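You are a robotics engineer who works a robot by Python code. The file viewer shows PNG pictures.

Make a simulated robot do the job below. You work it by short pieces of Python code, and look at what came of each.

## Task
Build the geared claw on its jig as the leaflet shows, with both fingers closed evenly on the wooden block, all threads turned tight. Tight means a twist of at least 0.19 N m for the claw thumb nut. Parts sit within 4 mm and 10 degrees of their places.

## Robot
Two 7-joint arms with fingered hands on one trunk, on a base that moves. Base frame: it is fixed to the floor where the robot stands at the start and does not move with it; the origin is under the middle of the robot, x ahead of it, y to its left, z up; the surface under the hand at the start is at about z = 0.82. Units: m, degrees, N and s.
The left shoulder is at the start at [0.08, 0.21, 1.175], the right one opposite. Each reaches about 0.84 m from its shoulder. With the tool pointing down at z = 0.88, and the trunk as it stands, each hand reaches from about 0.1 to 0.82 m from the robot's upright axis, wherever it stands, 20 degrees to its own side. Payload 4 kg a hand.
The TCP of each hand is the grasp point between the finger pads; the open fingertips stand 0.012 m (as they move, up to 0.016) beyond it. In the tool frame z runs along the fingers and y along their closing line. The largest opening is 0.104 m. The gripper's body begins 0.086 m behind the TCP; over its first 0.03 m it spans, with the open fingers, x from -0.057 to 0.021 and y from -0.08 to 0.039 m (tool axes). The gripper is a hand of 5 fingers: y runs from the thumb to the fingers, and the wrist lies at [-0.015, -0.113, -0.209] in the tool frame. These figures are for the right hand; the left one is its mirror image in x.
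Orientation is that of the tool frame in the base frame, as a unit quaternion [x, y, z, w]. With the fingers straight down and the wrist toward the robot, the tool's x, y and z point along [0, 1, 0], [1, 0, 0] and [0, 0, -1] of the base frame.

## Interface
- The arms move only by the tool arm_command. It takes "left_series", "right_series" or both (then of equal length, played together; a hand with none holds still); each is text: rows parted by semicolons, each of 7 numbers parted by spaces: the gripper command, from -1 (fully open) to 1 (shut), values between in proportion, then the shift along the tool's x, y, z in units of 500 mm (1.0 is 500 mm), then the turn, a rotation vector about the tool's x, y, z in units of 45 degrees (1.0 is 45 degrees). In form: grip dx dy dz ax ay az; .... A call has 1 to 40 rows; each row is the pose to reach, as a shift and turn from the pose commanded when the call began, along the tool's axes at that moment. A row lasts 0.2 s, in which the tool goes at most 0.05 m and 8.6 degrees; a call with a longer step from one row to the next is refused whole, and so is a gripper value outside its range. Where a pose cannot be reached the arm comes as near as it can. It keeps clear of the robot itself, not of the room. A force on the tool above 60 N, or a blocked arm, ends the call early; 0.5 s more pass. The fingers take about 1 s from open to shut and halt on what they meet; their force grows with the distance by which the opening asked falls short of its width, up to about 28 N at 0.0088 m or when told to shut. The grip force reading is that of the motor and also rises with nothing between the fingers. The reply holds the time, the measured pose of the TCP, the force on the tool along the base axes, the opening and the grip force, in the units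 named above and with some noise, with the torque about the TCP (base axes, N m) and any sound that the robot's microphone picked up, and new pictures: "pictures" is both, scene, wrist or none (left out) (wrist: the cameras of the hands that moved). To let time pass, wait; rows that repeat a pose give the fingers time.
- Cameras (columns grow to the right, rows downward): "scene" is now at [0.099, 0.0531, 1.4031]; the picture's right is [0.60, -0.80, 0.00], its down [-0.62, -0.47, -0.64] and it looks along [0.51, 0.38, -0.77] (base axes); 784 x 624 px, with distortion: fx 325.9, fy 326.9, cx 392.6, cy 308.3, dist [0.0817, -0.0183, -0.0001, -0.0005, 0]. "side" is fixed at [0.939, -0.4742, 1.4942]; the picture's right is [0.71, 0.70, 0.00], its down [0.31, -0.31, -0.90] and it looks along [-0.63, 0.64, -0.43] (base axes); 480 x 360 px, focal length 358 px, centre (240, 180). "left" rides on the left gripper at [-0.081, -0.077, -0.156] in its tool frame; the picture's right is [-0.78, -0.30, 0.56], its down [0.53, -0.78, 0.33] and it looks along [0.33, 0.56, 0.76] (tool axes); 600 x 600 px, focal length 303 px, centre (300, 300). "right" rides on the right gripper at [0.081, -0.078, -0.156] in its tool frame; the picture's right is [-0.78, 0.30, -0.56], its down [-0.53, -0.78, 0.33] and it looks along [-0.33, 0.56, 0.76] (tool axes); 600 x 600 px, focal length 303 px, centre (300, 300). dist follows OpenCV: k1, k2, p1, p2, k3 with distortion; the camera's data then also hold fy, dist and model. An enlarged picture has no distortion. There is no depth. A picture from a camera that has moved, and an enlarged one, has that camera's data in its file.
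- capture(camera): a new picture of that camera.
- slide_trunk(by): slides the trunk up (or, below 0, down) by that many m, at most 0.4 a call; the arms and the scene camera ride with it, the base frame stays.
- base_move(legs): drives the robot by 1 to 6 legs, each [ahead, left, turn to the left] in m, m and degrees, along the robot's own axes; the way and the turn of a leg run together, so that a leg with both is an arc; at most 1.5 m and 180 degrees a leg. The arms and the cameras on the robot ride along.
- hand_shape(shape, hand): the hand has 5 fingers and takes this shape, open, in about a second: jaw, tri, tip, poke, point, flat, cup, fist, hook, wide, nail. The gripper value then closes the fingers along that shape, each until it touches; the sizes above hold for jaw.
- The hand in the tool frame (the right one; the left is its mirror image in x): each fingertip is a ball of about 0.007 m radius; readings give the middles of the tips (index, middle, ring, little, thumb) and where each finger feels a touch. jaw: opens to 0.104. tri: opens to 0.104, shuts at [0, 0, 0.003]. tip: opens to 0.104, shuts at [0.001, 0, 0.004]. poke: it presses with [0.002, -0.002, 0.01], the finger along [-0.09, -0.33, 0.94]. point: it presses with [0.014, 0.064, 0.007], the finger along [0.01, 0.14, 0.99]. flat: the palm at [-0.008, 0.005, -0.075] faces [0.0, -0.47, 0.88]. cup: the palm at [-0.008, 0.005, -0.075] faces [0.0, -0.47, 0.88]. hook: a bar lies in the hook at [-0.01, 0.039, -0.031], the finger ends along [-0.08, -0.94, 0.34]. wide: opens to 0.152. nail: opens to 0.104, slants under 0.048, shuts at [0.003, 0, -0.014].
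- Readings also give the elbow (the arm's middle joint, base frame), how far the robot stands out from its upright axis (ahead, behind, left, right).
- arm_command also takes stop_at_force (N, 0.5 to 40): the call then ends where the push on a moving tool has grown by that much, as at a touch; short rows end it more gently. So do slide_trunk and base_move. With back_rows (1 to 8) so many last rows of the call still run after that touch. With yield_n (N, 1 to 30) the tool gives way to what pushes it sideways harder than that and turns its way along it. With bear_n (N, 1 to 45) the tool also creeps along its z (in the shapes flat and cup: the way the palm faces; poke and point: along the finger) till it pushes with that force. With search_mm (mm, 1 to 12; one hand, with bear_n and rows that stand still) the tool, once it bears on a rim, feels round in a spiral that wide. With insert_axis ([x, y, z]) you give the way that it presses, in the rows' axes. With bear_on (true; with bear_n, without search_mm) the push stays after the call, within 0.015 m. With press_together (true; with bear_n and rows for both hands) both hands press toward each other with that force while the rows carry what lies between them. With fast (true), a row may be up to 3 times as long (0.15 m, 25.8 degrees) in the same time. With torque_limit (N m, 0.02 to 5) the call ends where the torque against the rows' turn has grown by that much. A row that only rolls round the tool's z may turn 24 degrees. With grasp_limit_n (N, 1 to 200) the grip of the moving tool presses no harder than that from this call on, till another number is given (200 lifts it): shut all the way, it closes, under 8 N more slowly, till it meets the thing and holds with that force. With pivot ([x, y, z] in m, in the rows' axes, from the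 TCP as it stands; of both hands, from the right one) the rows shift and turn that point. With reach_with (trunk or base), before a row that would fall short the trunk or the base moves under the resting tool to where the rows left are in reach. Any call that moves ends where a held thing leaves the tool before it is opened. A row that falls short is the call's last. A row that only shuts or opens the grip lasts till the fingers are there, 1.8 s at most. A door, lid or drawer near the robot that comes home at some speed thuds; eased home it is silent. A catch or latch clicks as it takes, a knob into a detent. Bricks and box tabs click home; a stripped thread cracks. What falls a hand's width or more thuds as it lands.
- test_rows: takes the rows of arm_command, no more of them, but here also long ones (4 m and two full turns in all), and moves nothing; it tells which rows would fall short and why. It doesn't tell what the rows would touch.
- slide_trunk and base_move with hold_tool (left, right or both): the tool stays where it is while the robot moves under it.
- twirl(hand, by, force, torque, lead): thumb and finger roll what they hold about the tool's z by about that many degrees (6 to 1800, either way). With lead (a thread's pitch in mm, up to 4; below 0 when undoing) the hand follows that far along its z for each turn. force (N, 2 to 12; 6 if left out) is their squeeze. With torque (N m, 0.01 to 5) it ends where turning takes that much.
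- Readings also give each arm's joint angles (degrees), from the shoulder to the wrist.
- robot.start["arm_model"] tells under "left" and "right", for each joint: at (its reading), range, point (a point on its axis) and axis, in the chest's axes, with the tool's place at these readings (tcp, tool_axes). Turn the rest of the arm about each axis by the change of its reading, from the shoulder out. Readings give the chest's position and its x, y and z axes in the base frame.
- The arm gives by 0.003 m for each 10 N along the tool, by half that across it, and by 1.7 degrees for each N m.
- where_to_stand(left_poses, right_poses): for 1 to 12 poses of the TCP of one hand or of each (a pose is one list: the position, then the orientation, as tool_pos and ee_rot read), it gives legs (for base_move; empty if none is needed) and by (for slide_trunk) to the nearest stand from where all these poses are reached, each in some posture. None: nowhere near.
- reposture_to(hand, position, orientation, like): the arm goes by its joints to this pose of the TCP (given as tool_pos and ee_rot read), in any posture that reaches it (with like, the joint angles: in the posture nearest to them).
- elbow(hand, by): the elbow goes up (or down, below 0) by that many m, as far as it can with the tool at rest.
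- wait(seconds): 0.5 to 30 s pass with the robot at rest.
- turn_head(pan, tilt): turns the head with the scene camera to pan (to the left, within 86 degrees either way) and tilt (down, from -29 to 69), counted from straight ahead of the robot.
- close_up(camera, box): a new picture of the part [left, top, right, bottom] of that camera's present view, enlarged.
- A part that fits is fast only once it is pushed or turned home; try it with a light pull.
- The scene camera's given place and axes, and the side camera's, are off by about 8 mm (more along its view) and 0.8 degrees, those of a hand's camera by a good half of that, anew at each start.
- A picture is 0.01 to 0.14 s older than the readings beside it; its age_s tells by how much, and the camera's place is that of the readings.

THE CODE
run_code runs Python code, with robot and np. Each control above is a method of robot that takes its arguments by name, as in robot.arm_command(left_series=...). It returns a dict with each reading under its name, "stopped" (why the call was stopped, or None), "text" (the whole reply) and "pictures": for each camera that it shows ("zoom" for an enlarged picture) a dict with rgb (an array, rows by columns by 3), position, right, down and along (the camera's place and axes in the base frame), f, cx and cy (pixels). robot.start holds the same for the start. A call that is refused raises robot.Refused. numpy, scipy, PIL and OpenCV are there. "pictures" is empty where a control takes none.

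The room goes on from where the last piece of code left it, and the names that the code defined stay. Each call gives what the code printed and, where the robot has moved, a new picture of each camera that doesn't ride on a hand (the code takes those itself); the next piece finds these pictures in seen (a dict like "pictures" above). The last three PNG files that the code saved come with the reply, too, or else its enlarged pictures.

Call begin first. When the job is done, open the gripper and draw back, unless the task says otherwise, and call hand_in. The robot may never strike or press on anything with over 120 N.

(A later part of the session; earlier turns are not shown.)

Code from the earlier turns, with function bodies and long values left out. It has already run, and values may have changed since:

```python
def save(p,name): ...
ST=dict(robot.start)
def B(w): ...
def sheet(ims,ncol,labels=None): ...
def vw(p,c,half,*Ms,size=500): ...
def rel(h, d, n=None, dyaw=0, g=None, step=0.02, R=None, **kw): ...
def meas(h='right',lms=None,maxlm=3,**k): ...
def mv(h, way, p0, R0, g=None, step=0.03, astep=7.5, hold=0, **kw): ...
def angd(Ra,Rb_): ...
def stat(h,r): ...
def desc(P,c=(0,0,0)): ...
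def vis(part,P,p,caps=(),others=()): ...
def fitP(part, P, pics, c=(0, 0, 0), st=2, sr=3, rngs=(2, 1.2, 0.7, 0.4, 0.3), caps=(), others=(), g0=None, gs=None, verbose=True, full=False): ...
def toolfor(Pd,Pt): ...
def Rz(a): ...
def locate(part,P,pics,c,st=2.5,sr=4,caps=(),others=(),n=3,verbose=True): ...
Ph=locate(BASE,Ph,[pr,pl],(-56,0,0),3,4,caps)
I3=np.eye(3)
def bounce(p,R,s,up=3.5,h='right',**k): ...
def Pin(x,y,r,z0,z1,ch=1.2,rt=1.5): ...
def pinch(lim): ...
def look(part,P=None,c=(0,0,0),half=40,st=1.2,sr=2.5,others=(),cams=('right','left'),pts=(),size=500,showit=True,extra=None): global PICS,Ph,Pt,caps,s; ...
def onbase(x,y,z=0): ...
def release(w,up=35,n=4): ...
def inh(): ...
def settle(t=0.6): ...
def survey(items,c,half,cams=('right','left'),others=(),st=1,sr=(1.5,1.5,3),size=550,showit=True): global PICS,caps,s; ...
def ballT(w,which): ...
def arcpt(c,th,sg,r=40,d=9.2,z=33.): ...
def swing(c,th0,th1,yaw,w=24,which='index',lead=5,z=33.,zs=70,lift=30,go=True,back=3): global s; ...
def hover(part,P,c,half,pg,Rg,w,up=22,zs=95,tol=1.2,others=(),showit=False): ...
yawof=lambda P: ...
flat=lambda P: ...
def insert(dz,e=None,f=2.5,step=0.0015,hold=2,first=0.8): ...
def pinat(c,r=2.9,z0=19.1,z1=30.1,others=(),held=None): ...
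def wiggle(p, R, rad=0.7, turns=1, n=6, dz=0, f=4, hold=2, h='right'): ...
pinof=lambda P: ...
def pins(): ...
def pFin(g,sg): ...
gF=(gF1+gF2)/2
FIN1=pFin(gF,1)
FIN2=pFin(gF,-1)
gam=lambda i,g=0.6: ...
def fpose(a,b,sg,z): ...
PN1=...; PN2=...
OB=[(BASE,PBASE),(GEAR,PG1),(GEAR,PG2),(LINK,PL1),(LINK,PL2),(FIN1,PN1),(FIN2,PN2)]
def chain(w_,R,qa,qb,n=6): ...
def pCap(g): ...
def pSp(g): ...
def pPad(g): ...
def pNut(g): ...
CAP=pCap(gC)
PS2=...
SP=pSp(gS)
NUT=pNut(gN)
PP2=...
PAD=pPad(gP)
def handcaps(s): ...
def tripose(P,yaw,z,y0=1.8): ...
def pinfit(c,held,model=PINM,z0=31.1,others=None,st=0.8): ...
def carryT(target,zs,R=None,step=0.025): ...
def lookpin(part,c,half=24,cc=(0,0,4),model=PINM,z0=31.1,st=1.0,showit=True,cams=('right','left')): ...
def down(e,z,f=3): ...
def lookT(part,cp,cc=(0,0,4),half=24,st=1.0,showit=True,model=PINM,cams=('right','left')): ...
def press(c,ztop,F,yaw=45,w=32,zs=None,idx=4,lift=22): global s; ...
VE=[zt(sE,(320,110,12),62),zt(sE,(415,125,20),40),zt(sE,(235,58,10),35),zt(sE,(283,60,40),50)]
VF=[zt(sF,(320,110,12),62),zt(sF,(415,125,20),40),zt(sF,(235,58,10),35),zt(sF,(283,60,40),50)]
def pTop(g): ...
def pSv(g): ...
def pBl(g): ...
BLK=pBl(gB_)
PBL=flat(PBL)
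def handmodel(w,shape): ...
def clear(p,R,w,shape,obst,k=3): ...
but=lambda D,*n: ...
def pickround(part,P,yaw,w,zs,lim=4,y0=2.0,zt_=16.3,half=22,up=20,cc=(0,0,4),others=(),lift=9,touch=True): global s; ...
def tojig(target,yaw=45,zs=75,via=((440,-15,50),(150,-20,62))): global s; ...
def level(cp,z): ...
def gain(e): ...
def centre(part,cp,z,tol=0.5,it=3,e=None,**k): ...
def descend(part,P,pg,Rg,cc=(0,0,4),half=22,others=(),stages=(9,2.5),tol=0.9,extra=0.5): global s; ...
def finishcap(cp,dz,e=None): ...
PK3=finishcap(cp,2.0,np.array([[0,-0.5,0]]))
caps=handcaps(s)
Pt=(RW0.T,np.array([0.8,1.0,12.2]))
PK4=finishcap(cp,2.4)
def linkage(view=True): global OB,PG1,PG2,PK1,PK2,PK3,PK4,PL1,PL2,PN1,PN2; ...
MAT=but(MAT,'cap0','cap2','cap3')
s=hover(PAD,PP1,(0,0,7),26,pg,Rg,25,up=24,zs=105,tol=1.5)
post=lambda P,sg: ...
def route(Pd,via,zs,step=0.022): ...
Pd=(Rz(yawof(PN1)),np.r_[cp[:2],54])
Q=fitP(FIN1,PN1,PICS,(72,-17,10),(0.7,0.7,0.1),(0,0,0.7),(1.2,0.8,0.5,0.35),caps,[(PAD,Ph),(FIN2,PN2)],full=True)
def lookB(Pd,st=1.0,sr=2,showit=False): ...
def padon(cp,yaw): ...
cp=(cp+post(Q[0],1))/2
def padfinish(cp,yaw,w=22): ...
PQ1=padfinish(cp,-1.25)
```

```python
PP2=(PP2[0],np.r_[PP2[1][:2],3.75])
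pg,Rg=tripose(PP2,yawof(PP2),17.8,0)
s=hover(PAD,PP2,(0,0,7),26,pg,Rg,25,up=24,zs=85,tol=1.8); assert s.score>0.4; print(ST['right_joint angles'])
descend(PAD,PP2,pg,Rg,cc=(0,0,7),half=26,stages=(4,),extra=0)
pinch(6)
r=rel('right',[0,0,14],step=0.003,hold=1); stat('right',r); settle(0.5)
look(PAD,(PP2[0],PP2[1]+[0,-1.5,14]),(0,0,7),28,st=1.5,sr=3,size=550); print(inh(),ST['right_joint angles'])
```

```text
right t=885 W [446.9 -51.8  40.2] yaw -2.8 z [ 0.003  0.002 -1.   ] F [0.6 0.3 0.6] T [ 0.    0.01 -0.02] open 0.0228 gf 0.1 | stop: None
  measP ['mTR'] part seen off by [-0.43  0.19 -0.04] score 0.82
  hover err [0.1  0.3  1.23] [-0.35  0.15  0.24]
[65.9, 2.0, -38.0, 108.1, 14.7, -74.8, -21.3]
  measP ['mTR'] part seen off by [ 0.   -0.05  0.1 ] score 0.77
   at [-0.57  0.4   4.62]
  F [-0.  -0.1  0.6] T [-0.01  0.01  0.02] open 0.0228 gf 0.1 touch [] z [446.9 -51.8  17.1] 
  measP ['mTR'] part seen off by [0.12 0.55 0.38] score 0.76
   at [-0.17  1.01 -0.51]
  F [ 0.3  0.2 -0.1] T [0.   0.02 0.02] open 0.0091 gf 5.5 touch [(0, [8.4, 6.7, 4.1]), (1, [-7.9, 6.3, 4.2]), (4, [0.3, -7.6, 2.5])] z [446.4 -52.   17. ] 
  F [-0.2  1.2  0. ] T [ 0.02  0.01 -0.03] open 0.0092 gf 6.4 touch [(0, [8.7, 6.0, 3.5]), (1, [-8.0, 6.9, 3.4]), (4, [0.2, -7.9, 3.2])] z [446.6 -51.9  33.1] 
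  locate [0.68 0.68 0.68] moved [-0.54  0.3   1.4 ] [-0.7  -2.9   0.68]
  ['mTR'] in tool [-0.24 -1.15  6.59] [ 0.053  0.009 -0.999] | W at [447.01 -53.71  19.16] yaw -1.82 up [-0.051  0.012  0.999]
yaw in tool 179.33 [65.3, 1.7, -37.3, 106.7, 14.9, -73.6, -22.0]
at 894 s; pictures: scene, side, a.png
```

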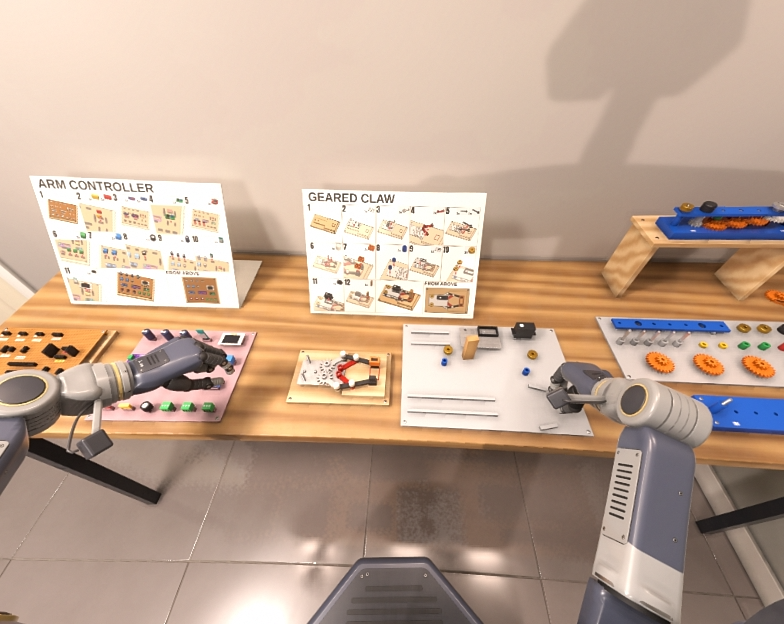

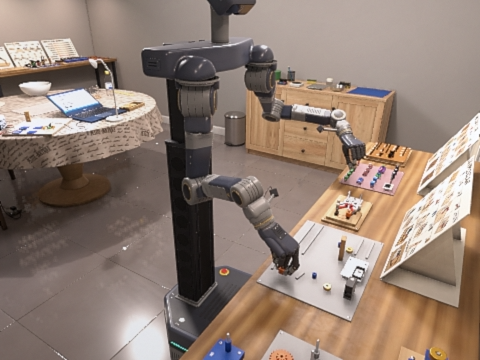

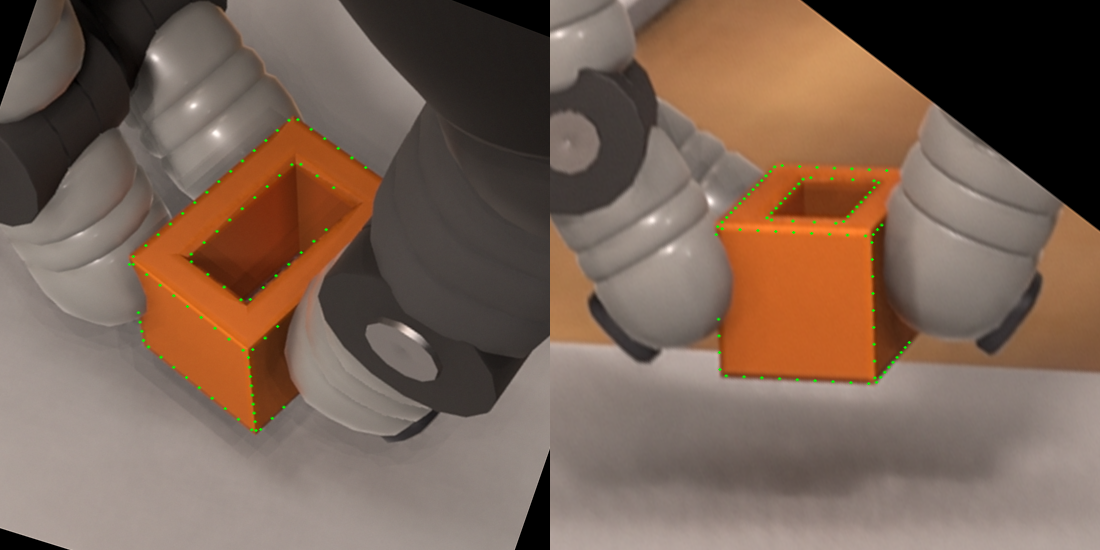

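```python
r=mv('right',[(s.p+[0,5,22],s.Rt),(np.array([425,20,62.]),s.Rt)],s.p,s.Rt,step=0.012,hold=1); print(ST['right_joint angles']); settle(0.5); s=meas()
cp=post(PN2,-1); Pd=(Rz(yawof(PN2)),np.r_[cp[:2],55]); print(desc(Pd))
route(Pd,((340,-8,66),(170,-15,74)),80); print(ST['right_joint angles'])
look(PAD,None,(0,0,2),34,st=1.5,sr=3,others=OB,showit=False); print(inh())
Q=fitP(FIN2,PN2,PICS,(72,17,10),(1,1,0.1),(0,0,1),(1.8,1.2,0.8,0.5,0.35),caps,[(PAD,Ph),(CAP,PK3),(CAP,PK4)],full=True); print(post(Q[0],-1),yawof(Q[0]))
save(sheet([vw(p_,np.r_[cp[:2],50],30,vis(PAD,Ph,p_,caps),vis(FIN2,Q[0],p_,caps,[(PAD,Ph)]),size=600) for p_ in PICS],2),'a.png')
```

```text
[54.7, 19.1, -42.9, 98.1, 15.7, -74.9, -2.6]
at [ 71.34 -23.06  55.  ] yaw -0.29 up [ 0. -0.  1.]
  F [-1.3 -0.3  0. ] T [ 0.04 -0.01 -0.01] open 0.0092 gf 5.7 touch [(0, [9.3, 7.7, 3.8]), (1, [-8.5, 6.9, 4.2]), (4, [0.6, -7.7, 3.0])] z [ 69.3 -20.8  80.8] 
  F [-0.3 -0.1 -0.2] T [ 0.02 -0.   -0.01] open 0.0092 gf 6.1 touch [(0, [8.8, 7.0, 4.2]), (1, [-8.5, 7.0, 4.0]), (4, [1.3, -7.9, 2.7])] z [ 70.6 -20.8  68.7] 
[-0.1, 31.6, -55.2, 90.5, -5.0, -86.8, 60.7]
  locate [0.7  0.67 0.67] moved [-0.35 -0.33 -0.06] [0.81 2.28 0.19]
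  ['mBL', 'jTL'] in tool [-0.16 -1.53 11.66] [ 0.013 -0.004 -1.   ] | W at [ 70.25 -22.11  55.38] yaw -0.19 up [ 0.047 -0.014  0.999]
yaw in tool 179.14
  fitP [-0.01 -0.07  0.02  0.    0.   -0.  ]  score [0.3  0.39] [232, 264]
[ 71.3242 -23.129   25.768 ] -0.2942614906859038
at 903 s; pictures: scene, side, a.png
```

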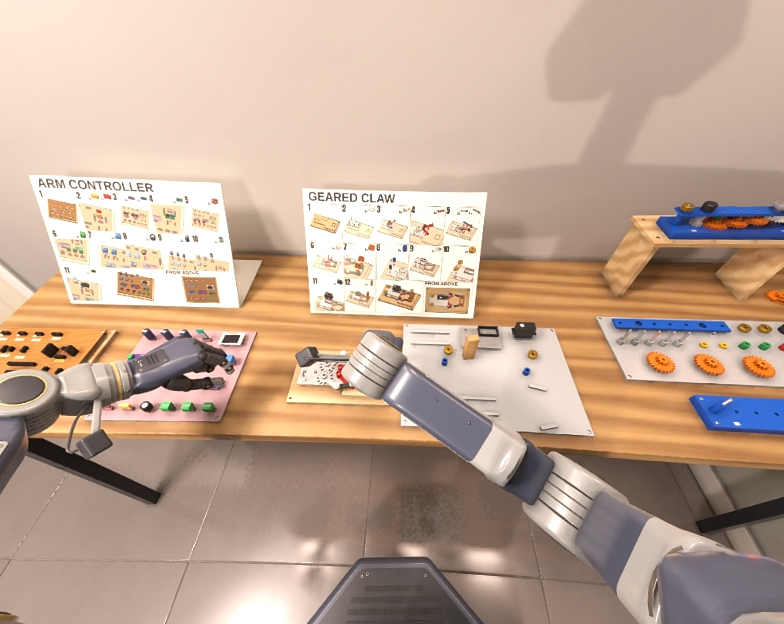

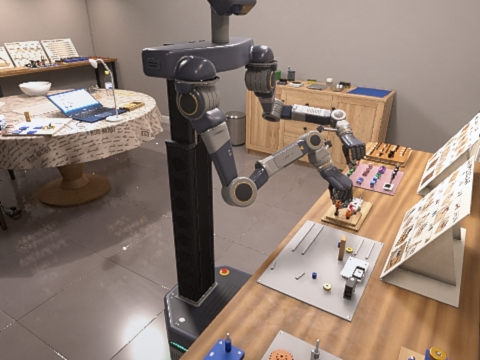

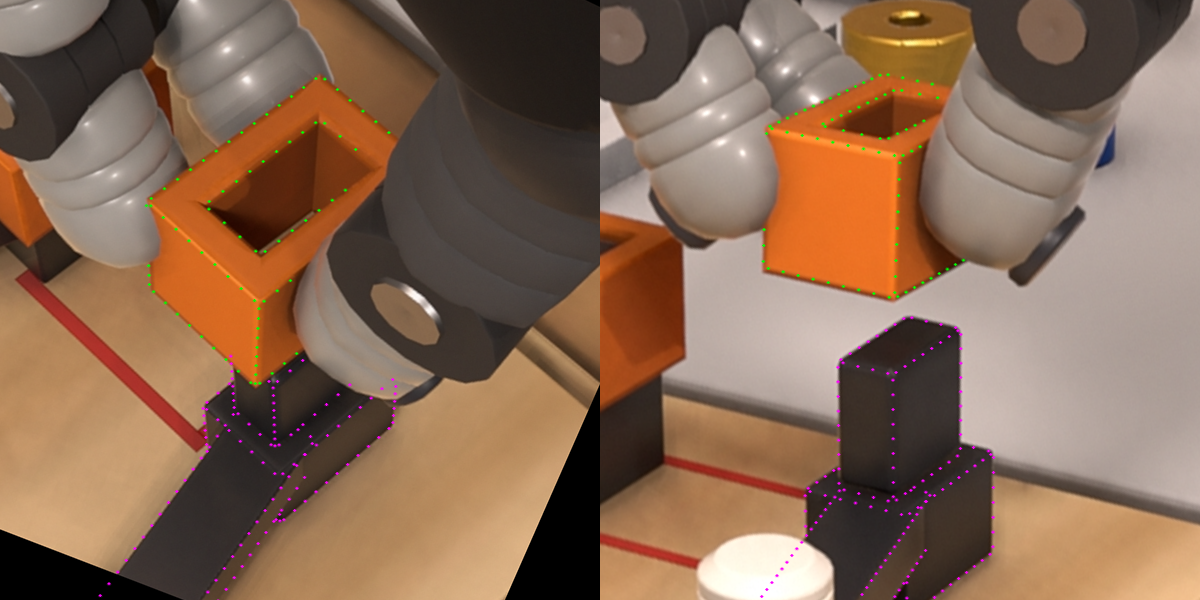

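```python
cp=post(Q[0],-1); e=padon(cp,-0.3)
```

```text
locate [0.64 0.64 0.64] moved [ 0.08 -0.04 -0.16] [-0.12 -0.26 -0.04]
  ['mBL', 'jTL'] in tool [-0.25 -1.56 11.82] [ 0.018 -0.002 -1.   ] | W at [ 71.58 -22.86  47.94] yaw -0.25 up [-0.007  0.005  1.   ]
   err [ 0.25  0.27 -0.06] [ 0.3   0.42 -0.05]
  F [ 0.1 -0.5 -0.2] T [ 0.01 -0.01 -0.01] open 0.0082 gf 5.6 touch [(0, [9.5, 5.3, 3.9]), (1, [-9.2, 7.2, 4.7]), (4, [1.3, -9.1, 3.1])] z [ 70.4 -21.7  54.2] 
  locate [0.66 0.66 0.62] moved [ 0.19  0.14 -0.23] [-0.5  -0.29  0.51]
  ['mBL', 'jTL'] in tool [-0.44 -1.42 12.05] [ 0.023  0.007 -1.   ] | W at [ 71.17 -23.57  42.21] yaw 0.26 up [-0.013  0.014  1.   ]
   err [-0.15 -0.45 -5.79] [ 0.79  0.73 -0.55]
at 908 s; pictures: scene, side, a.png
```

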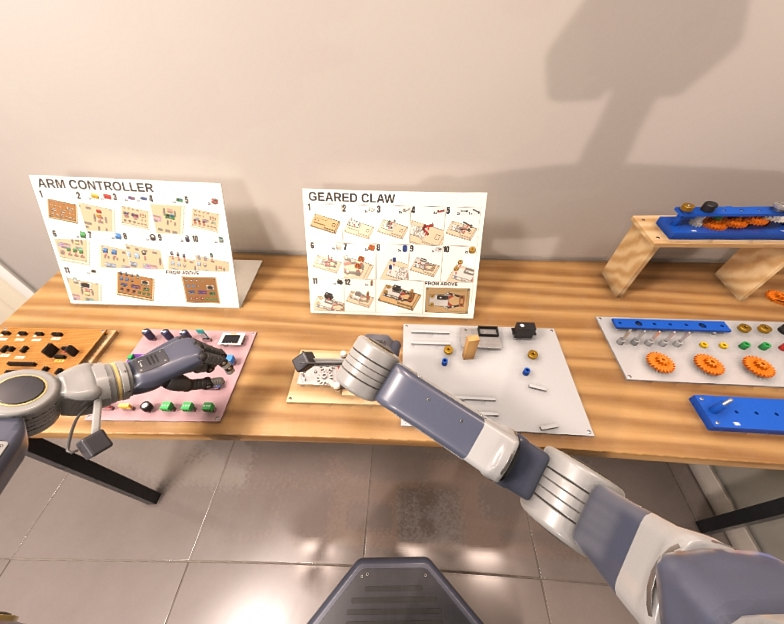

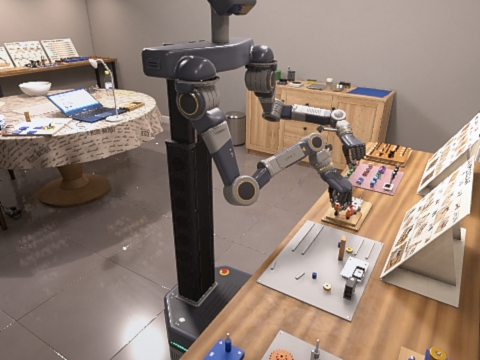

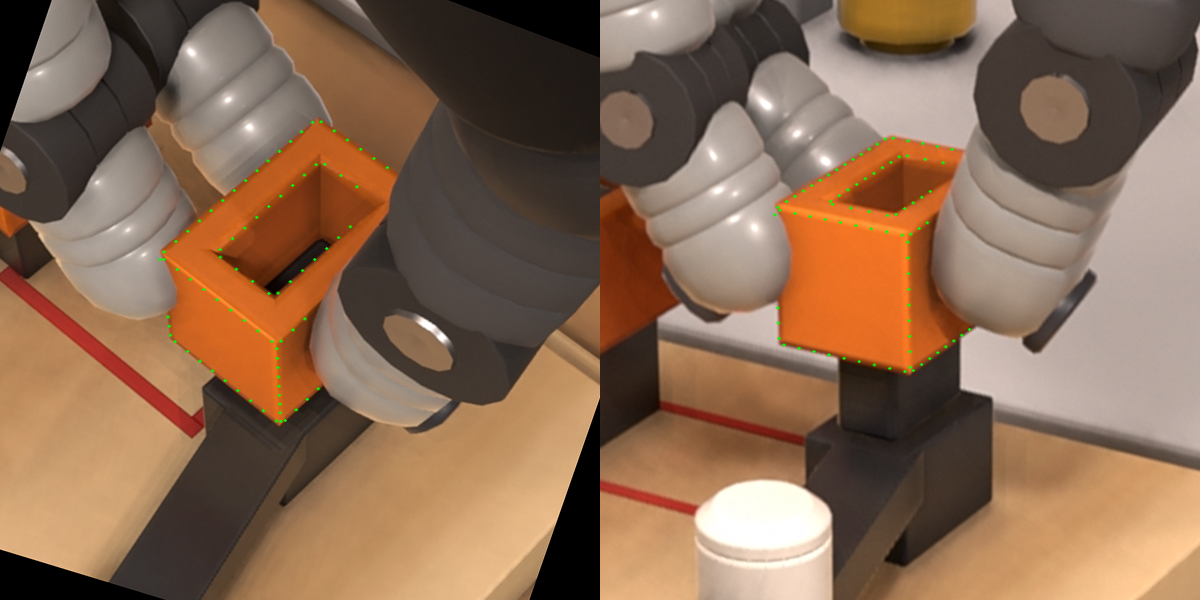

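```python
PQ2=padfinish(cp,-0.3,w=20); OB.append((PAD,PQ2))
```

```text
F [-0.3  0.5 -0.1] T [ 0.03 -0.02  0.01] open 0.009 gf 6.1 touch [(0, [7.6, 5.9, 3.9]), (1, [-9.2, 7.2, 3.8]), (4, [0.1, -8.9, 2.6])] z [ 69.7 -21.8  46.4] 
  locate [0.67 0.67 0.67] moved [ 0.5  -0.19  0.51] [-0.15  0.23  0.35]
  ['mBL', 'jTL'] in tool [-0.93 -1.61 11.53] [ 0.019  0.009 -1.   ] | W at [ 71.08 -24.02  32.21] yaw 0.59 up [-0.01   0.015  1.   ]
   err [-0.24 -0.89  0.91] [ 0.87  0.56 -0.89]
  F [ 0.2 -0.1  0.1] T [-0.01 -0.03  0.01] open 0.0168 gf 0.1 touch [] z [ 69.8 -21.8  46.2] 
  locate [0.67 0.67 0.67] moved [0.08 0.17 0.28] [ 0.13 -0.11  0.2 ]
    at [ 71.17 -23.83  31.68] yaw 0.79 up [-0.002 -0.002  1.   ]
at 915 s; pictures: scene, side, a.png
```

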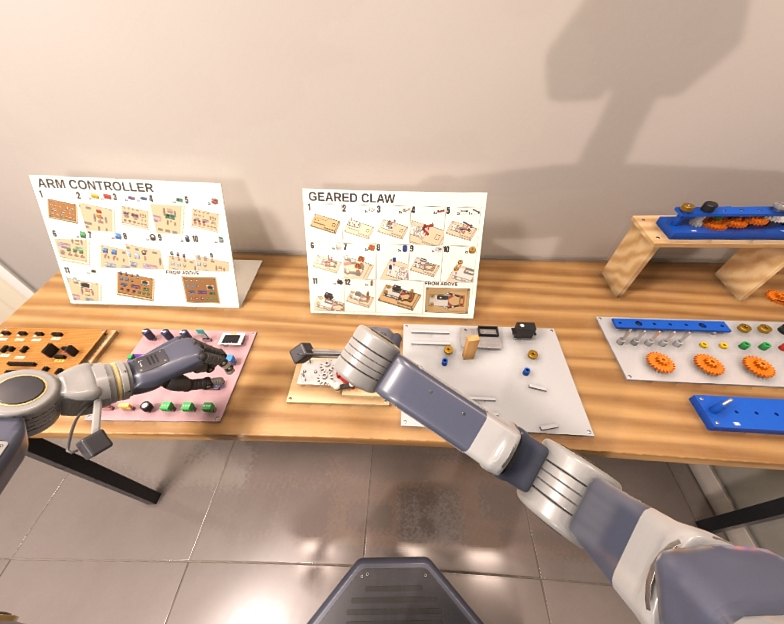

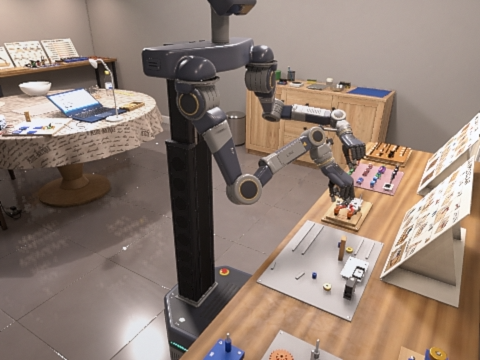

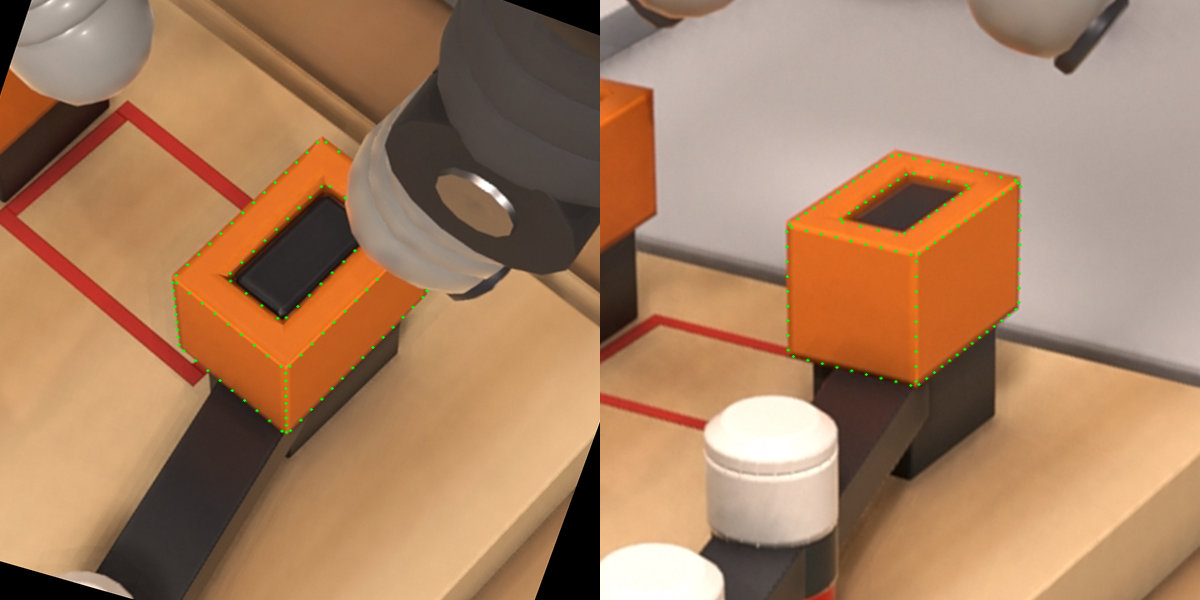

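```python
MAT=but(MAT,'pad1','pad2')
PS1=locate(SP,(I3,np.array([227,40,3.8])),[VE[2],VF[2]],(0,0,7),(3,3,0.1),(0.001,0.001,0.001)); print(desc(PS1)); MAT['sp1']=(SP,PS1)
PT1=locate(NUT,(I3,np.array([239.3,73.6,6.])),[VE[2],VF[2]],(0,0,5),(2,2,0.3),(0.001,0.001,10),others=[(BLK,PBL)]); print(desc(PT1)); MAT['nut1']=(NUT,PT1)
save(sheet([vw(p_,(235,58,10),33,vis(SP,PS1,p_),vis(NUT,PT1,p_),size=450) for p_ in (VE[2],VF[2])],2),'b.png')
for yw in (0,25,50,75): print(yw,clear(*tripose(PS2,yw,17.3),20,'tri',but(MAT,'sp2')),clear(*tripose(PS1,yw,17.3),20,'tri',but(MAT,'sp1')))
pg,Rg=tripose(PS2,50,17.6,1.8)
s=hover(SP,PS2,(0,0,7),24,pg,Rg,21,up=24,zs=105,tol=1.5); assert s.score>0.4; print(ST['right_joint angles'])
descend(SP,PS2,pg,Rg,cc=(0,0,7),half=24,stages=(4,),extra=0)
pinch(5)
r=rel('right',[0,0,14],step=0.003,hold=1); stat('right',r); settle(0.5)
look(SP,(I3,PS2[1]+[0,0,14]),(0,0,7),26,st=1.5,sr=(3,3,0.001),size=550)
```

```text
locate [0.41 0.41 0.41] moved [ 1.41  0.6  -0.2 ] [-0. -0.  0.]
at [228.41  40.6    3.6 ] yaw 0.00 up [-0.  0.  1.]
  locate [0.39 0.34 0.34] moved [ 0.66 -0.34 -0.05] [ 0.   -0.    0.83]
at [239.96  73.26   5.95] yaw 0.83 up [-0. -0.  1.]
0 [('nut2', 4.0), ('top', 24.3), ('servo', 47.7)] [('block', -10.6), ('nut1', -3.8), ('top', 27.1)]
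25 [('nut2', 5.3), ('top', 24.4), ('servo', 41.2)] [('nut1', -5.0), ('block', 2.1), ('top', 27.8)]
50 [('nut2', 13.5), ('top', 22.6), ('servo', 31.8)] [('nut1', 0.8), ('block', 8.7), ('top', 29.3)]
75 [('nut2', 21.1), ('top', 27.8), ('servo', 31.8)] [('block', 0.5), ('nut1', 7.3), ('top', 29.3)]
right t=922 W [406.3  21.7  41.7] yaw 49.9 z [-0.001  0.003 -1.   ] F [-0.2  0.4 -0.9] T [-0.   -0.01 -0.01] open 0.0186 gf 0.0 | stop: None
  measP ['jTR', 'mTL'] part seen off by [0.11 0.21 0.14] score 0.84
  hover err [1.49 2.08 0.27] [-0.05 -0.03  0.05]
  measP ['mTR', 'jTR', 'mTL'] part seen off by [0.14 0.1  0.07] score 0.87
  hover err [ 0.22 -0.42 -0.08] [-0.08 -0.07  0.06]
[58.0, 34.0, -48.4, 78.6, 55.9, -80.3, -56.0]
  measP ['jTR', 'mTL'] part seen off by [0.05 0.09 0.1 ] score 0.81
   at [ 0.13 -0.13  5.06]
  F [-0.4  0.3  0. ] T [-0.01  0.   -0.01] open 0.0186 gf 0.0 touch [] z [408.   23.7  16.6] 
  measP ['jTR', 'mTL'] part seen off by [ 0.01 -0.02  0.02] score 0.82
   at [-0.06 -0.5  -0.7 ]
  F [-0.1 -0.1 -0.2] T [ 0.02  0.01 -0.01] open 0.0041 gf 4.6 touch [(0, [5.8, 3.8, 3.8]), (1, [-5.4, 4.9, 3.8]), (4, [1.2, -5.4, 3.0])] z [408.   23.7  16.6] 
  F [ 0.5 -0.3  0.2] T [-0.01  0.    0.01] open 0.0045 gf 4.7 touch [(0, [4.7, 4.9, 4.1]), (1, [-5.9, 5.9, 4.0]), (4, [1.2, -3.7, 2.8])] z [406.4  24.1  31. ] 
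  locate [0.6  0.57 0.56] moved [-0.17 -0.07  0.44] [-0.49 -2.13 -0.  ]
  ['jTR', 'mTL'] in tool [-0.26  1.17  5.96] [ 0.017  0.035 -0.999] | W at [405.3   24.11  18.25] yaw 0.01 up [-0.037  0.009  0.999]
at 934 s; pictures: scene, side, b.png, a.png
```

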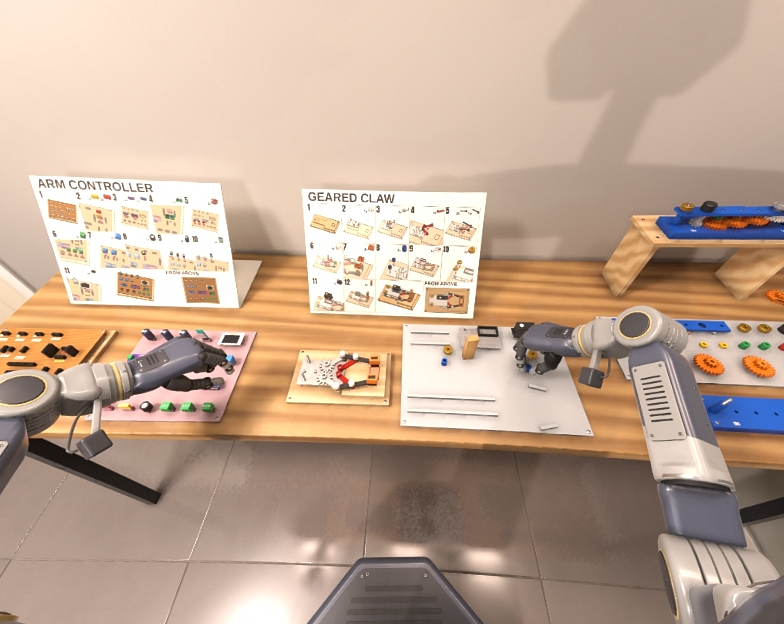

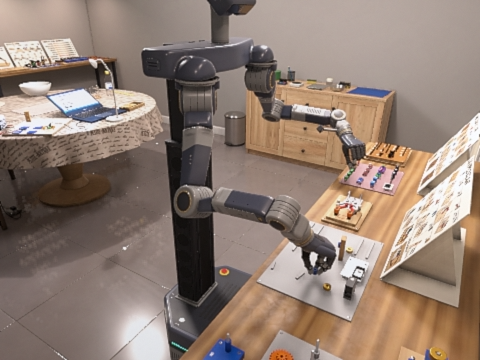

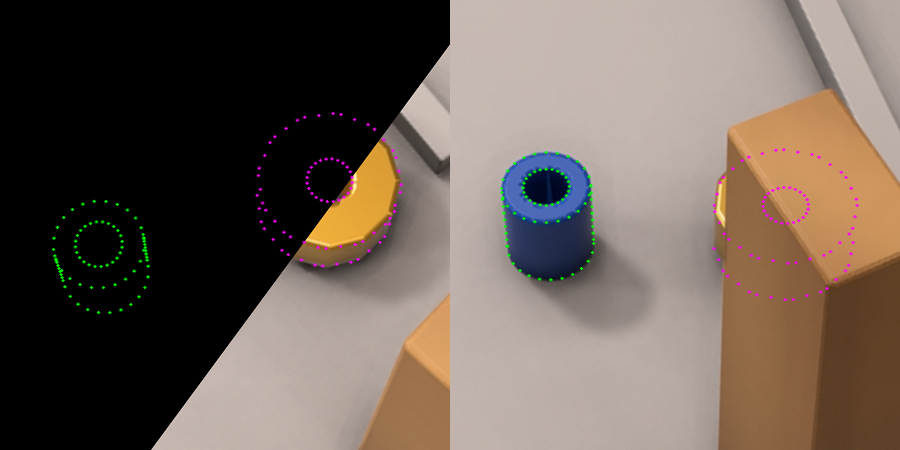

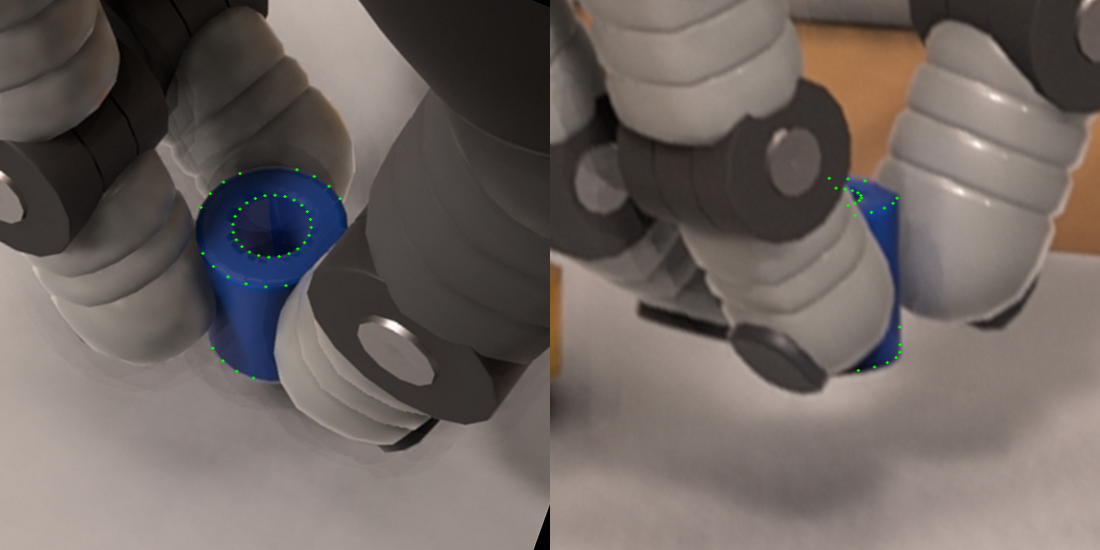

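```python
STUD=Pin(0,0,2.93,0,30.55,ch=1.6,rt=1.7)
cp=np.array([-74.1,21.9,19.1]); tojig([cp[0],cp[1],60],yaw=50,zs=85,via=((350,-12,55),(170,-20,80)))
print(ST['right_joint angles'])
look(SP,None,(0,0,-8),36,st=1.5,sr=(2,2,0.001),others=OB,showit=False)
Q=fitP(STUD,(I3,cp),PICS,(0,0,15),(1,1,0.15),0,(1.5,1,0.6,0.4,0.3),caps,[(SP,Ph)],full=True); print(Q[0][1])
save(sheet([vw(p_,np.r_[cp[:2],50],33,vis(SP,Ph,p_,caps),vis(STUD,Q[0],p_,caps,[(SP,Ph)]),size=650) for p_ in PICS],2),'a.png')
```

```text
F [ 0.8 -0.6  0.8] T [0.   0.01 0.01] open 0.0068 gf 3.4 touch [(0, [5.0, 3.9, 2.5]), (1, [-4.6, 5.0, 3.2]), (4, [1.4, -4.6, 2.9])] z [-72.7  20.8  81.8] 
  F [ 0.1 -0.2  0.1] T [-0.04  0.04 -0.02] open 0.0055 gf 4.2 touch [(0, [5.2, 4.2, 4.1]), (1, [-4.6, 4.5, 3.0]), (4, [0.4, -5.1, 3.7])] z [-73.5  20.1  69.3] 
[-14.4, 52.4, -51.9, 58.2, 32.1, -59.0, 11.0]
  locate [0.79 0.79 0.78] moved [-0.38  0.13  0.01] [ 0.08  2.21 -0.01]
  ['jBL', 'rTL', 'mTL'] in tool [-0.38  1.02 20.94] [-0.006  0.005 -1.   ] | W at [-73.52  20.47  56.87] yaw 0.20 up [-0.003  0.011  1.   ]
  fitP [0.31 0.19 0.01 0.   0.   0.  ]  score [0.81 0.74] [39, 58]
[-73.7913  22.0906  19.1059]
at 942 s; pictures: scene, side, a.png
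```

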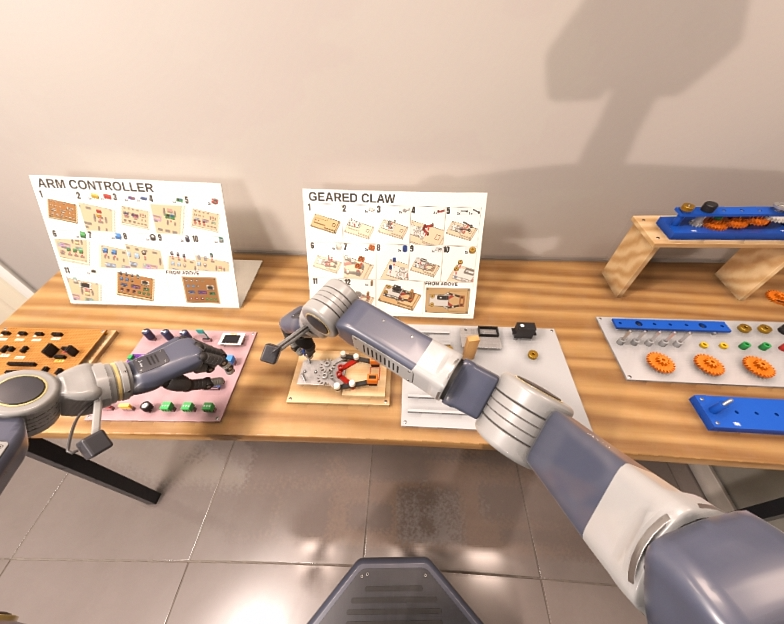

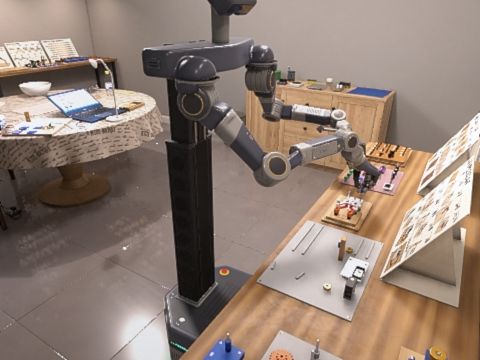

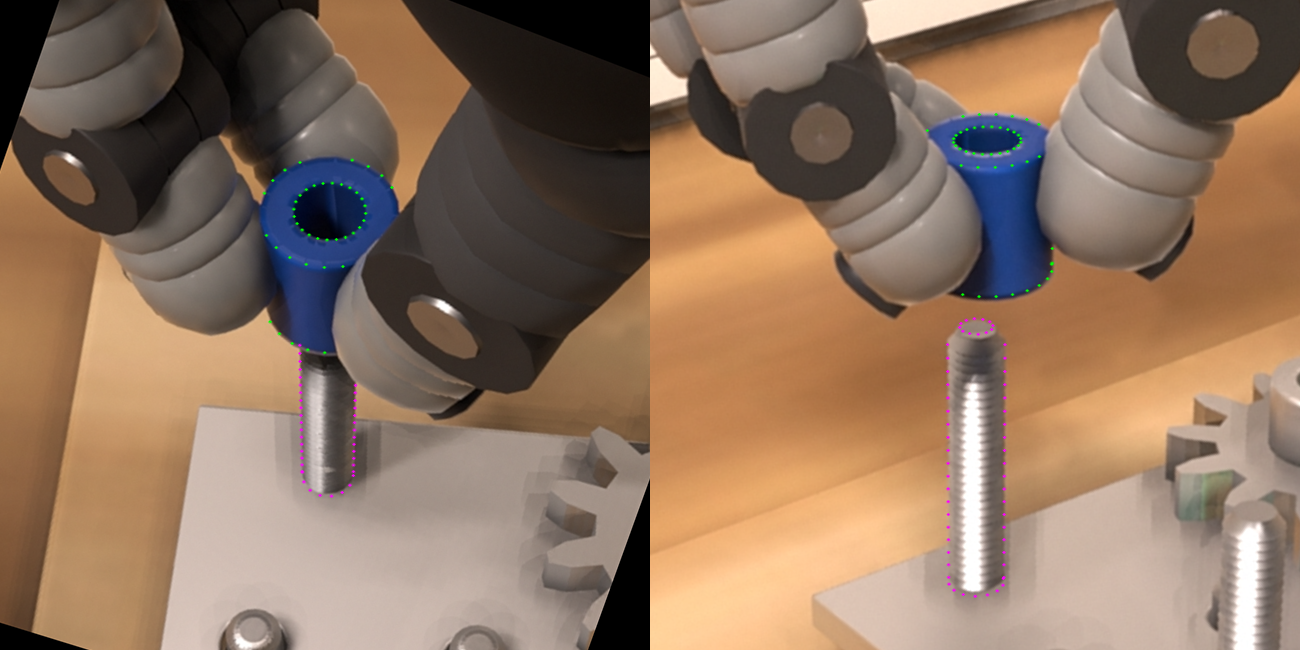

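```python
cp=Q[0][1].copy(); ST1=cp.copy()
def onstud(part,cp,zc=52.3,zw=48.2,dzw=1.6,cc=(0,0,4),half=26,rad=0.45):
    level(cp,zc+0.7); e=centre(part,cp,zc,it=3,showit=False,cc=cc,half=half,model=STUD)
    assert np.linalg.norm(e[:2])<1.0
    wiggle(s.p+np.r_[-gain(e),zw-Ph[1][2]],s.Rt,rad,1,dz=dzw,f=2.5); settle(0.5)
    return lookT(part,cp,st=1.5,cc=cc,half=half,model=STUD)
e=onstud(SP,cp)
```

```text
locate [0.78 0.78 0.78] moved [-0.09 -0.12  0.12] [-0.32  0.42  0.  ]
  ['jBL', 'rTL', 'mTL'] in tool [-0.3   1.07  8.82] [-0.015  0.003 -1.   ] | W at [-73.7   21.86  53.21] yaw 0.19 up [0.003 0.009 1.   ]
  part - pin [ 0.09 -0.23 34.1 ]
  F [-0.4  0.8  0.1] T [ 0.04 -0.02 -0.02] open 0.0062 gf 4.1 touch [(0, [4.5, 5.9, 4.2]), (1, [-4.6, 6.3, 4.3]), (4, [0.5, -4.0, 3.5])] z [-72.3  21.1  59.3] 
  locate [0.77 0.77 0.76] moved [ 0.06  0.32 -0.17] [ 0.41 -1.92  0.01]
  ['jBL', 'mTL'] in tool [-0.58  1.23  9.  ] [ 0.012  0.024 -1.   ] | W at [-73.53  21.47  46.85] yaw 0.22 up [-0.029  0.002  1.   ]
  part - pin [ 0.26 -0.62 27.74]
at 947 s; pictures: scene, side, a.png
```

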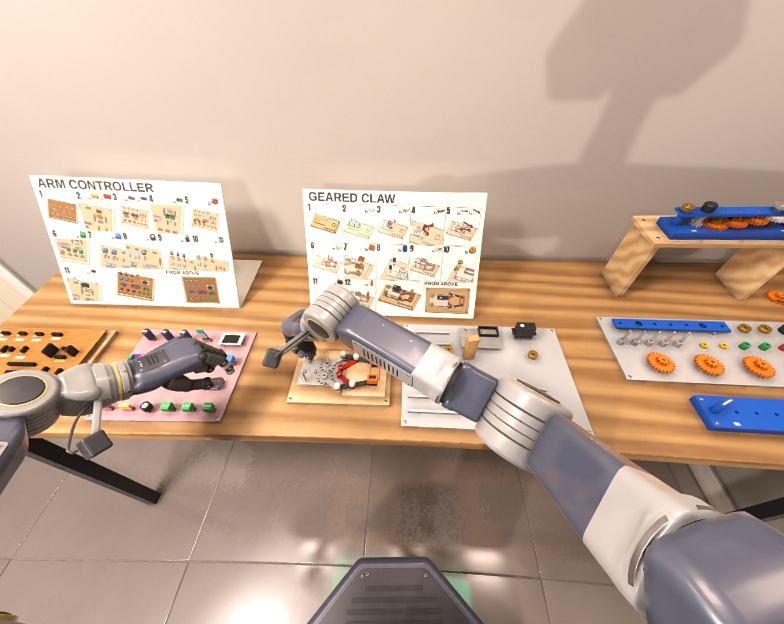

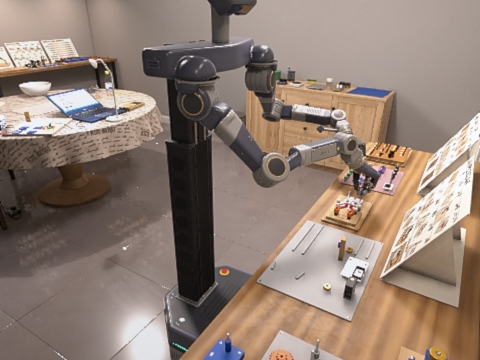

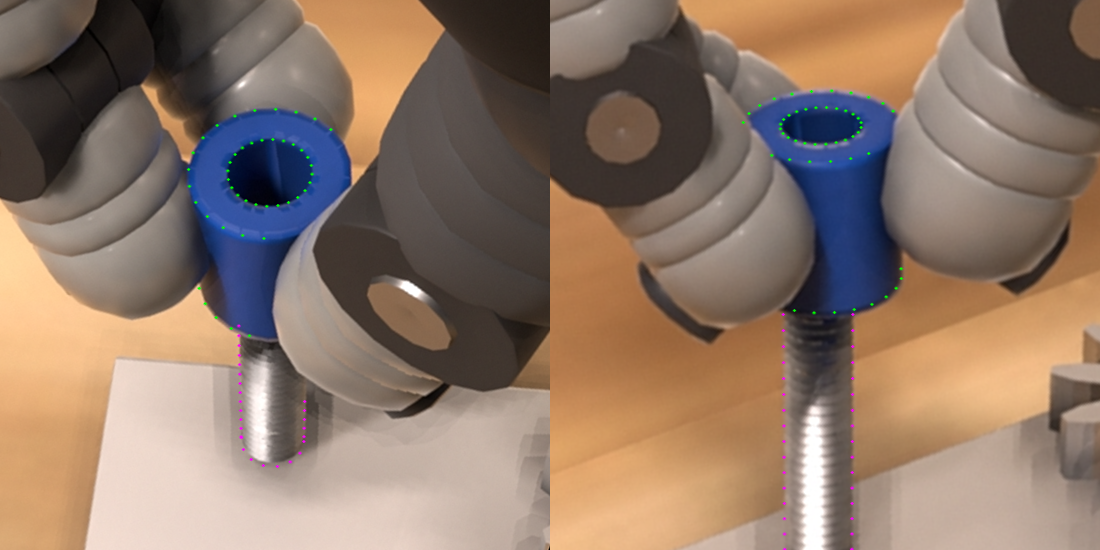

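```python
def spfinish(cp,e):
    insert(10,np.array([np.r_[gain(e),0]]),f=3,step=0.002); settle(0.5); e=lookT(SP,cp,st=1.5,model=STUD,showit=False)
    insert(Ph[1][2]-26.0,np.array([np.r_[gain(e),0]]),f=3,step=0.002); settle(0.5); e=lookT(SP,cp,st=1.5,model=STUD,showit=False)
    release(19,up=42); settle(0.5)
    Q,=survey([(SP,(I3,np.r_[cp[:2],19.4]),(0,0,7))],np.r_[cp[:2],32],34,others=OB,st=1,sr=(2,2,0.001),size=550); return Q
PR1=spfinish(cp,e); OB.append((SP,PR1))
```

```text
F [ 0.2 -0.3  0.2] T [ 0.04  0.02 -0.01] open 0.0062 gf 4.1 touch [(0, [4.8, 4.7, 3.5]), (1, [-5.2, 6.0, 3.0]), (4, [0.4, -4.4, 3.3])] z [-73.3  22.   48.9] 
  locate [0.77 0.77 0.77] moved [ 0.25 -0.4   0.36] [-0.47 -0.83  0.  ]
  ['jBL'] in tool [-0.43  0.77  8.64] [ 0.015  0.04  -0.999] | W at [-73.95  22.18  36.15] yaw 0.31 up [-0.043  0.011  0.999]
  part - pin [-0.16  0.09 17.04]
  F [-0.2  0.1  0.3] T [-0.05 -0.02 -0.02] open 0.0062 gf 4.1 touch [(0, [4.1, 5.4, 3.7]), (1, [-5.1, 5.9, 2.7]), (4, [1.0, -5.7, 3.7])] z [-73.2  22.2  39.1] 
  locate [0.74 0.73 0.73] moved [-0.01  0.17 -0.23] [-0.03 -0.21  0.  ]
  ['jBL'] in tool [-0.56  0.9   8.88] [ 0.017  0.043 -0.999] | W at [-73.53  22.02  25.67] yaw 0.23 up [-0.047  0.01   0.999]
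  part - pin [ 0.26 -0.07  6.57]
  F [ 0.   0.2 -0.1] T [-0.01 -0.01  0.  ] open 0.0188 gf 0.0 touch [] z [-73.2  22.2  39.3] 
  locate [0.78 0.78 0.77] moved [-0.09 -0.14  0.11] [-0.47 -0.22  0.  ]
    at [-73.85  21.9   19.51] yaw 0.00 up [-0.004  0.008  1.   ]
at 956 s; pictures: scene, side, a.png
```

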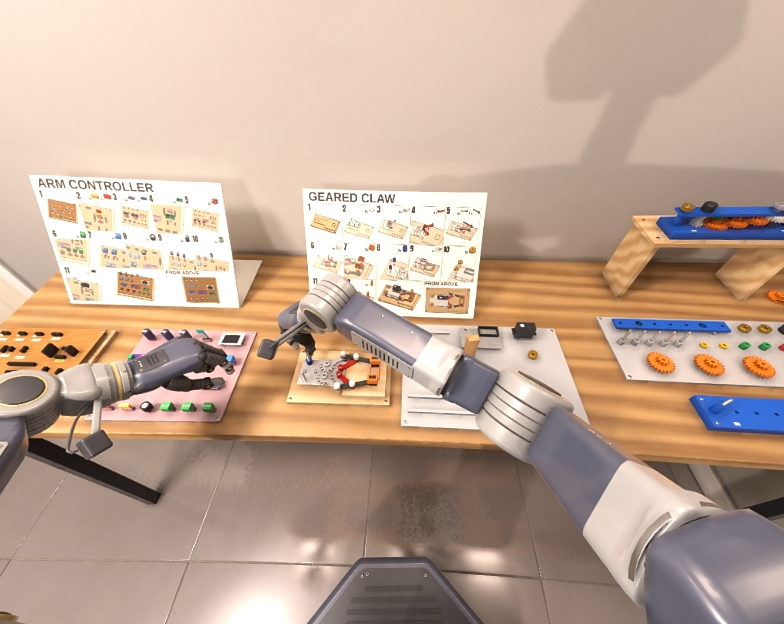

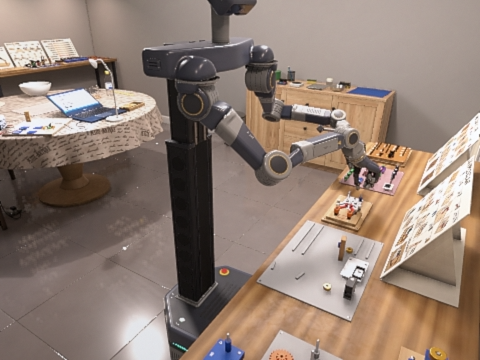

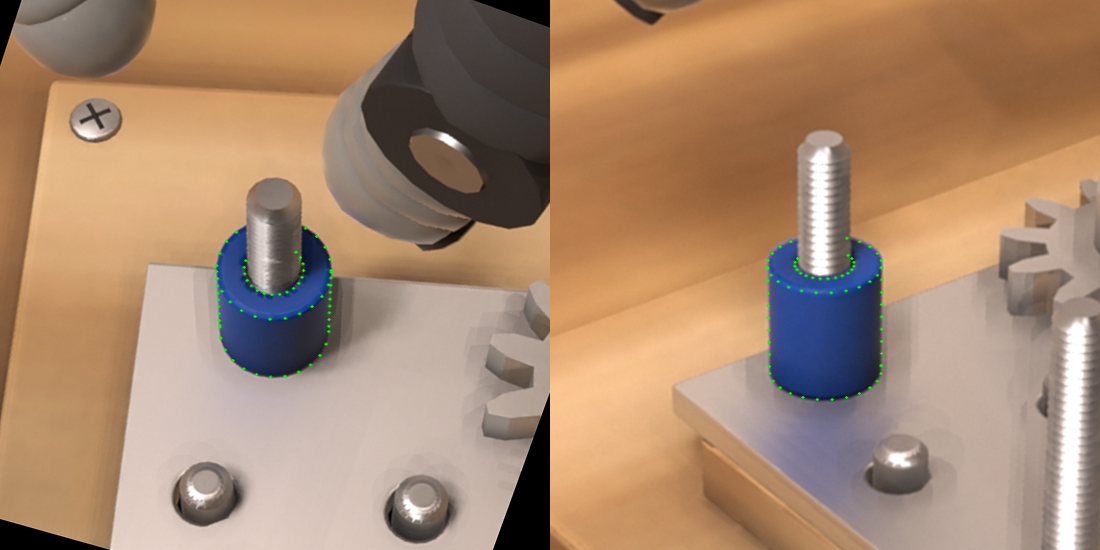

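```python
MAT=but(MAT,'sp2'); PS1=(I3,np.r_[PS1[1][:2],3.8])
for yw in (52,56,60,64): print(yw,clear(*tripose(PS1,yw,17.6),18,'tri',but(MAT,'sp1')))
pg,Rg=tripose(PS1,58,17.8,1.8)
s=hover(SP,PS1,(0,0,7),24,pg,Rg,19,up=26,zs=105,tol=1.5); assert s.score>0.4; print(ST['right_joint angles'])
descend(SP,PS1,pg,Rg,cc=(0,0,7),half=24,stages=(13,4),extra=0,tol=1.3)
pinch(5)
r=rel('right',[0,0,14],step=0.003,hold=1); stat('right',r); settle(0.5)
look(SP,(I3,PS1[1]+[0,0,14]),(0,0,7),26,st=1.5,sr=(3,3,0.001),size=550)
```

```text
52 [('nut1', 0.6), ('block', 9.5), ('top', 29.6)]
56 [('nut1', 1.7), ('block', 11.0), ('top', 29.6)]
60 [('nut1', 2.7), ('block', 9.0), ('top', 29.6)]
64 [('nut1', 3.8), ('block', 7.0), ('top', 29.6)]
right t=962 W [228.5  39.9  43.2] yaw 58.1 z [ 0.  0. -1.] F [-0.9  0.7  0. ] T [ 0.    0.01 -0.01] open 0.0188 gf 0.0 | stop: None
  measP ['mBL', 'jBR', 'rBR'] part seen off by [ 0.17 -0.01 -0.01] score 0.82
  hover err [ 1.19  0.12 -0.64] [-0.12  0.02 -0.05]
[35.9, 35.0, -52.8, 79.9, 50.6, -71.9, -39.2]
  measP ['mBL', 'jBR', 'rBR'] part seen off by [ 0.13 -0.05 -0.04] score 0.80
   at [-1.78  0.14 13.35]
  measP ['mBL', 'jBR', 'rBR'] part seen off by [ 0.13  0.01 -0.  ] score 0.83
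   at [-0.9  -0.01 12.16]
  measP ['mBL', 'jBR', 'rBR'] part seen off by [ 0.13 -0.05 -0.02] score 0.79
   at [ 0.56 -0.71  4.24]
  F [0.5 0.6 0. ] T [-0.02  0.   -0.01] open 0.0188 gf 0.1 touch [] z [232.   41.2  18.7] 
  measP ['mBL', 'jBR', 'rBR'] part seen off by [ 0.14 -0.08 -0.04] score 0.77
   at [ 0.84  0.45 -0.  ]
  F [-0.2  0.2  0.2] T [-0.   -0.01  0.  ] open 0.0039 gf 4.8 touch [(0, [4.0, 5.7, 3.9]), (1, [-6.4, 5.3, 4.4]), (4, [0.8, -5.5, 3.6])] z [232.   41.2  18.7] 
  F [ 0.5  0.2 -0.1] T [ 0.01 -0.   -0.01] open 0.0037 gf 4.5 touch [(0, [4.2, 3.8, 3.4]), (1, [-6.2, 5.9, 4.5]), (4, [-0.6, -5.0, 3.3])] z [230.8  41.9  31.6] 
  locate [0.61 0.6  0.58] moved [ 1.4   1.23 -0.23] [-0.45 -2.22  0.01]
  ['mBL', 'jBR', 'rBR'] in tool [-1.11  1.39  7.19] [ 0.007  0.039 -0.999] | W at [230.08  41.78  17.57] yaw 0.01 up [-0.039  0.008  0.999]
at 974 s; pictures: scene, side, a.png
```

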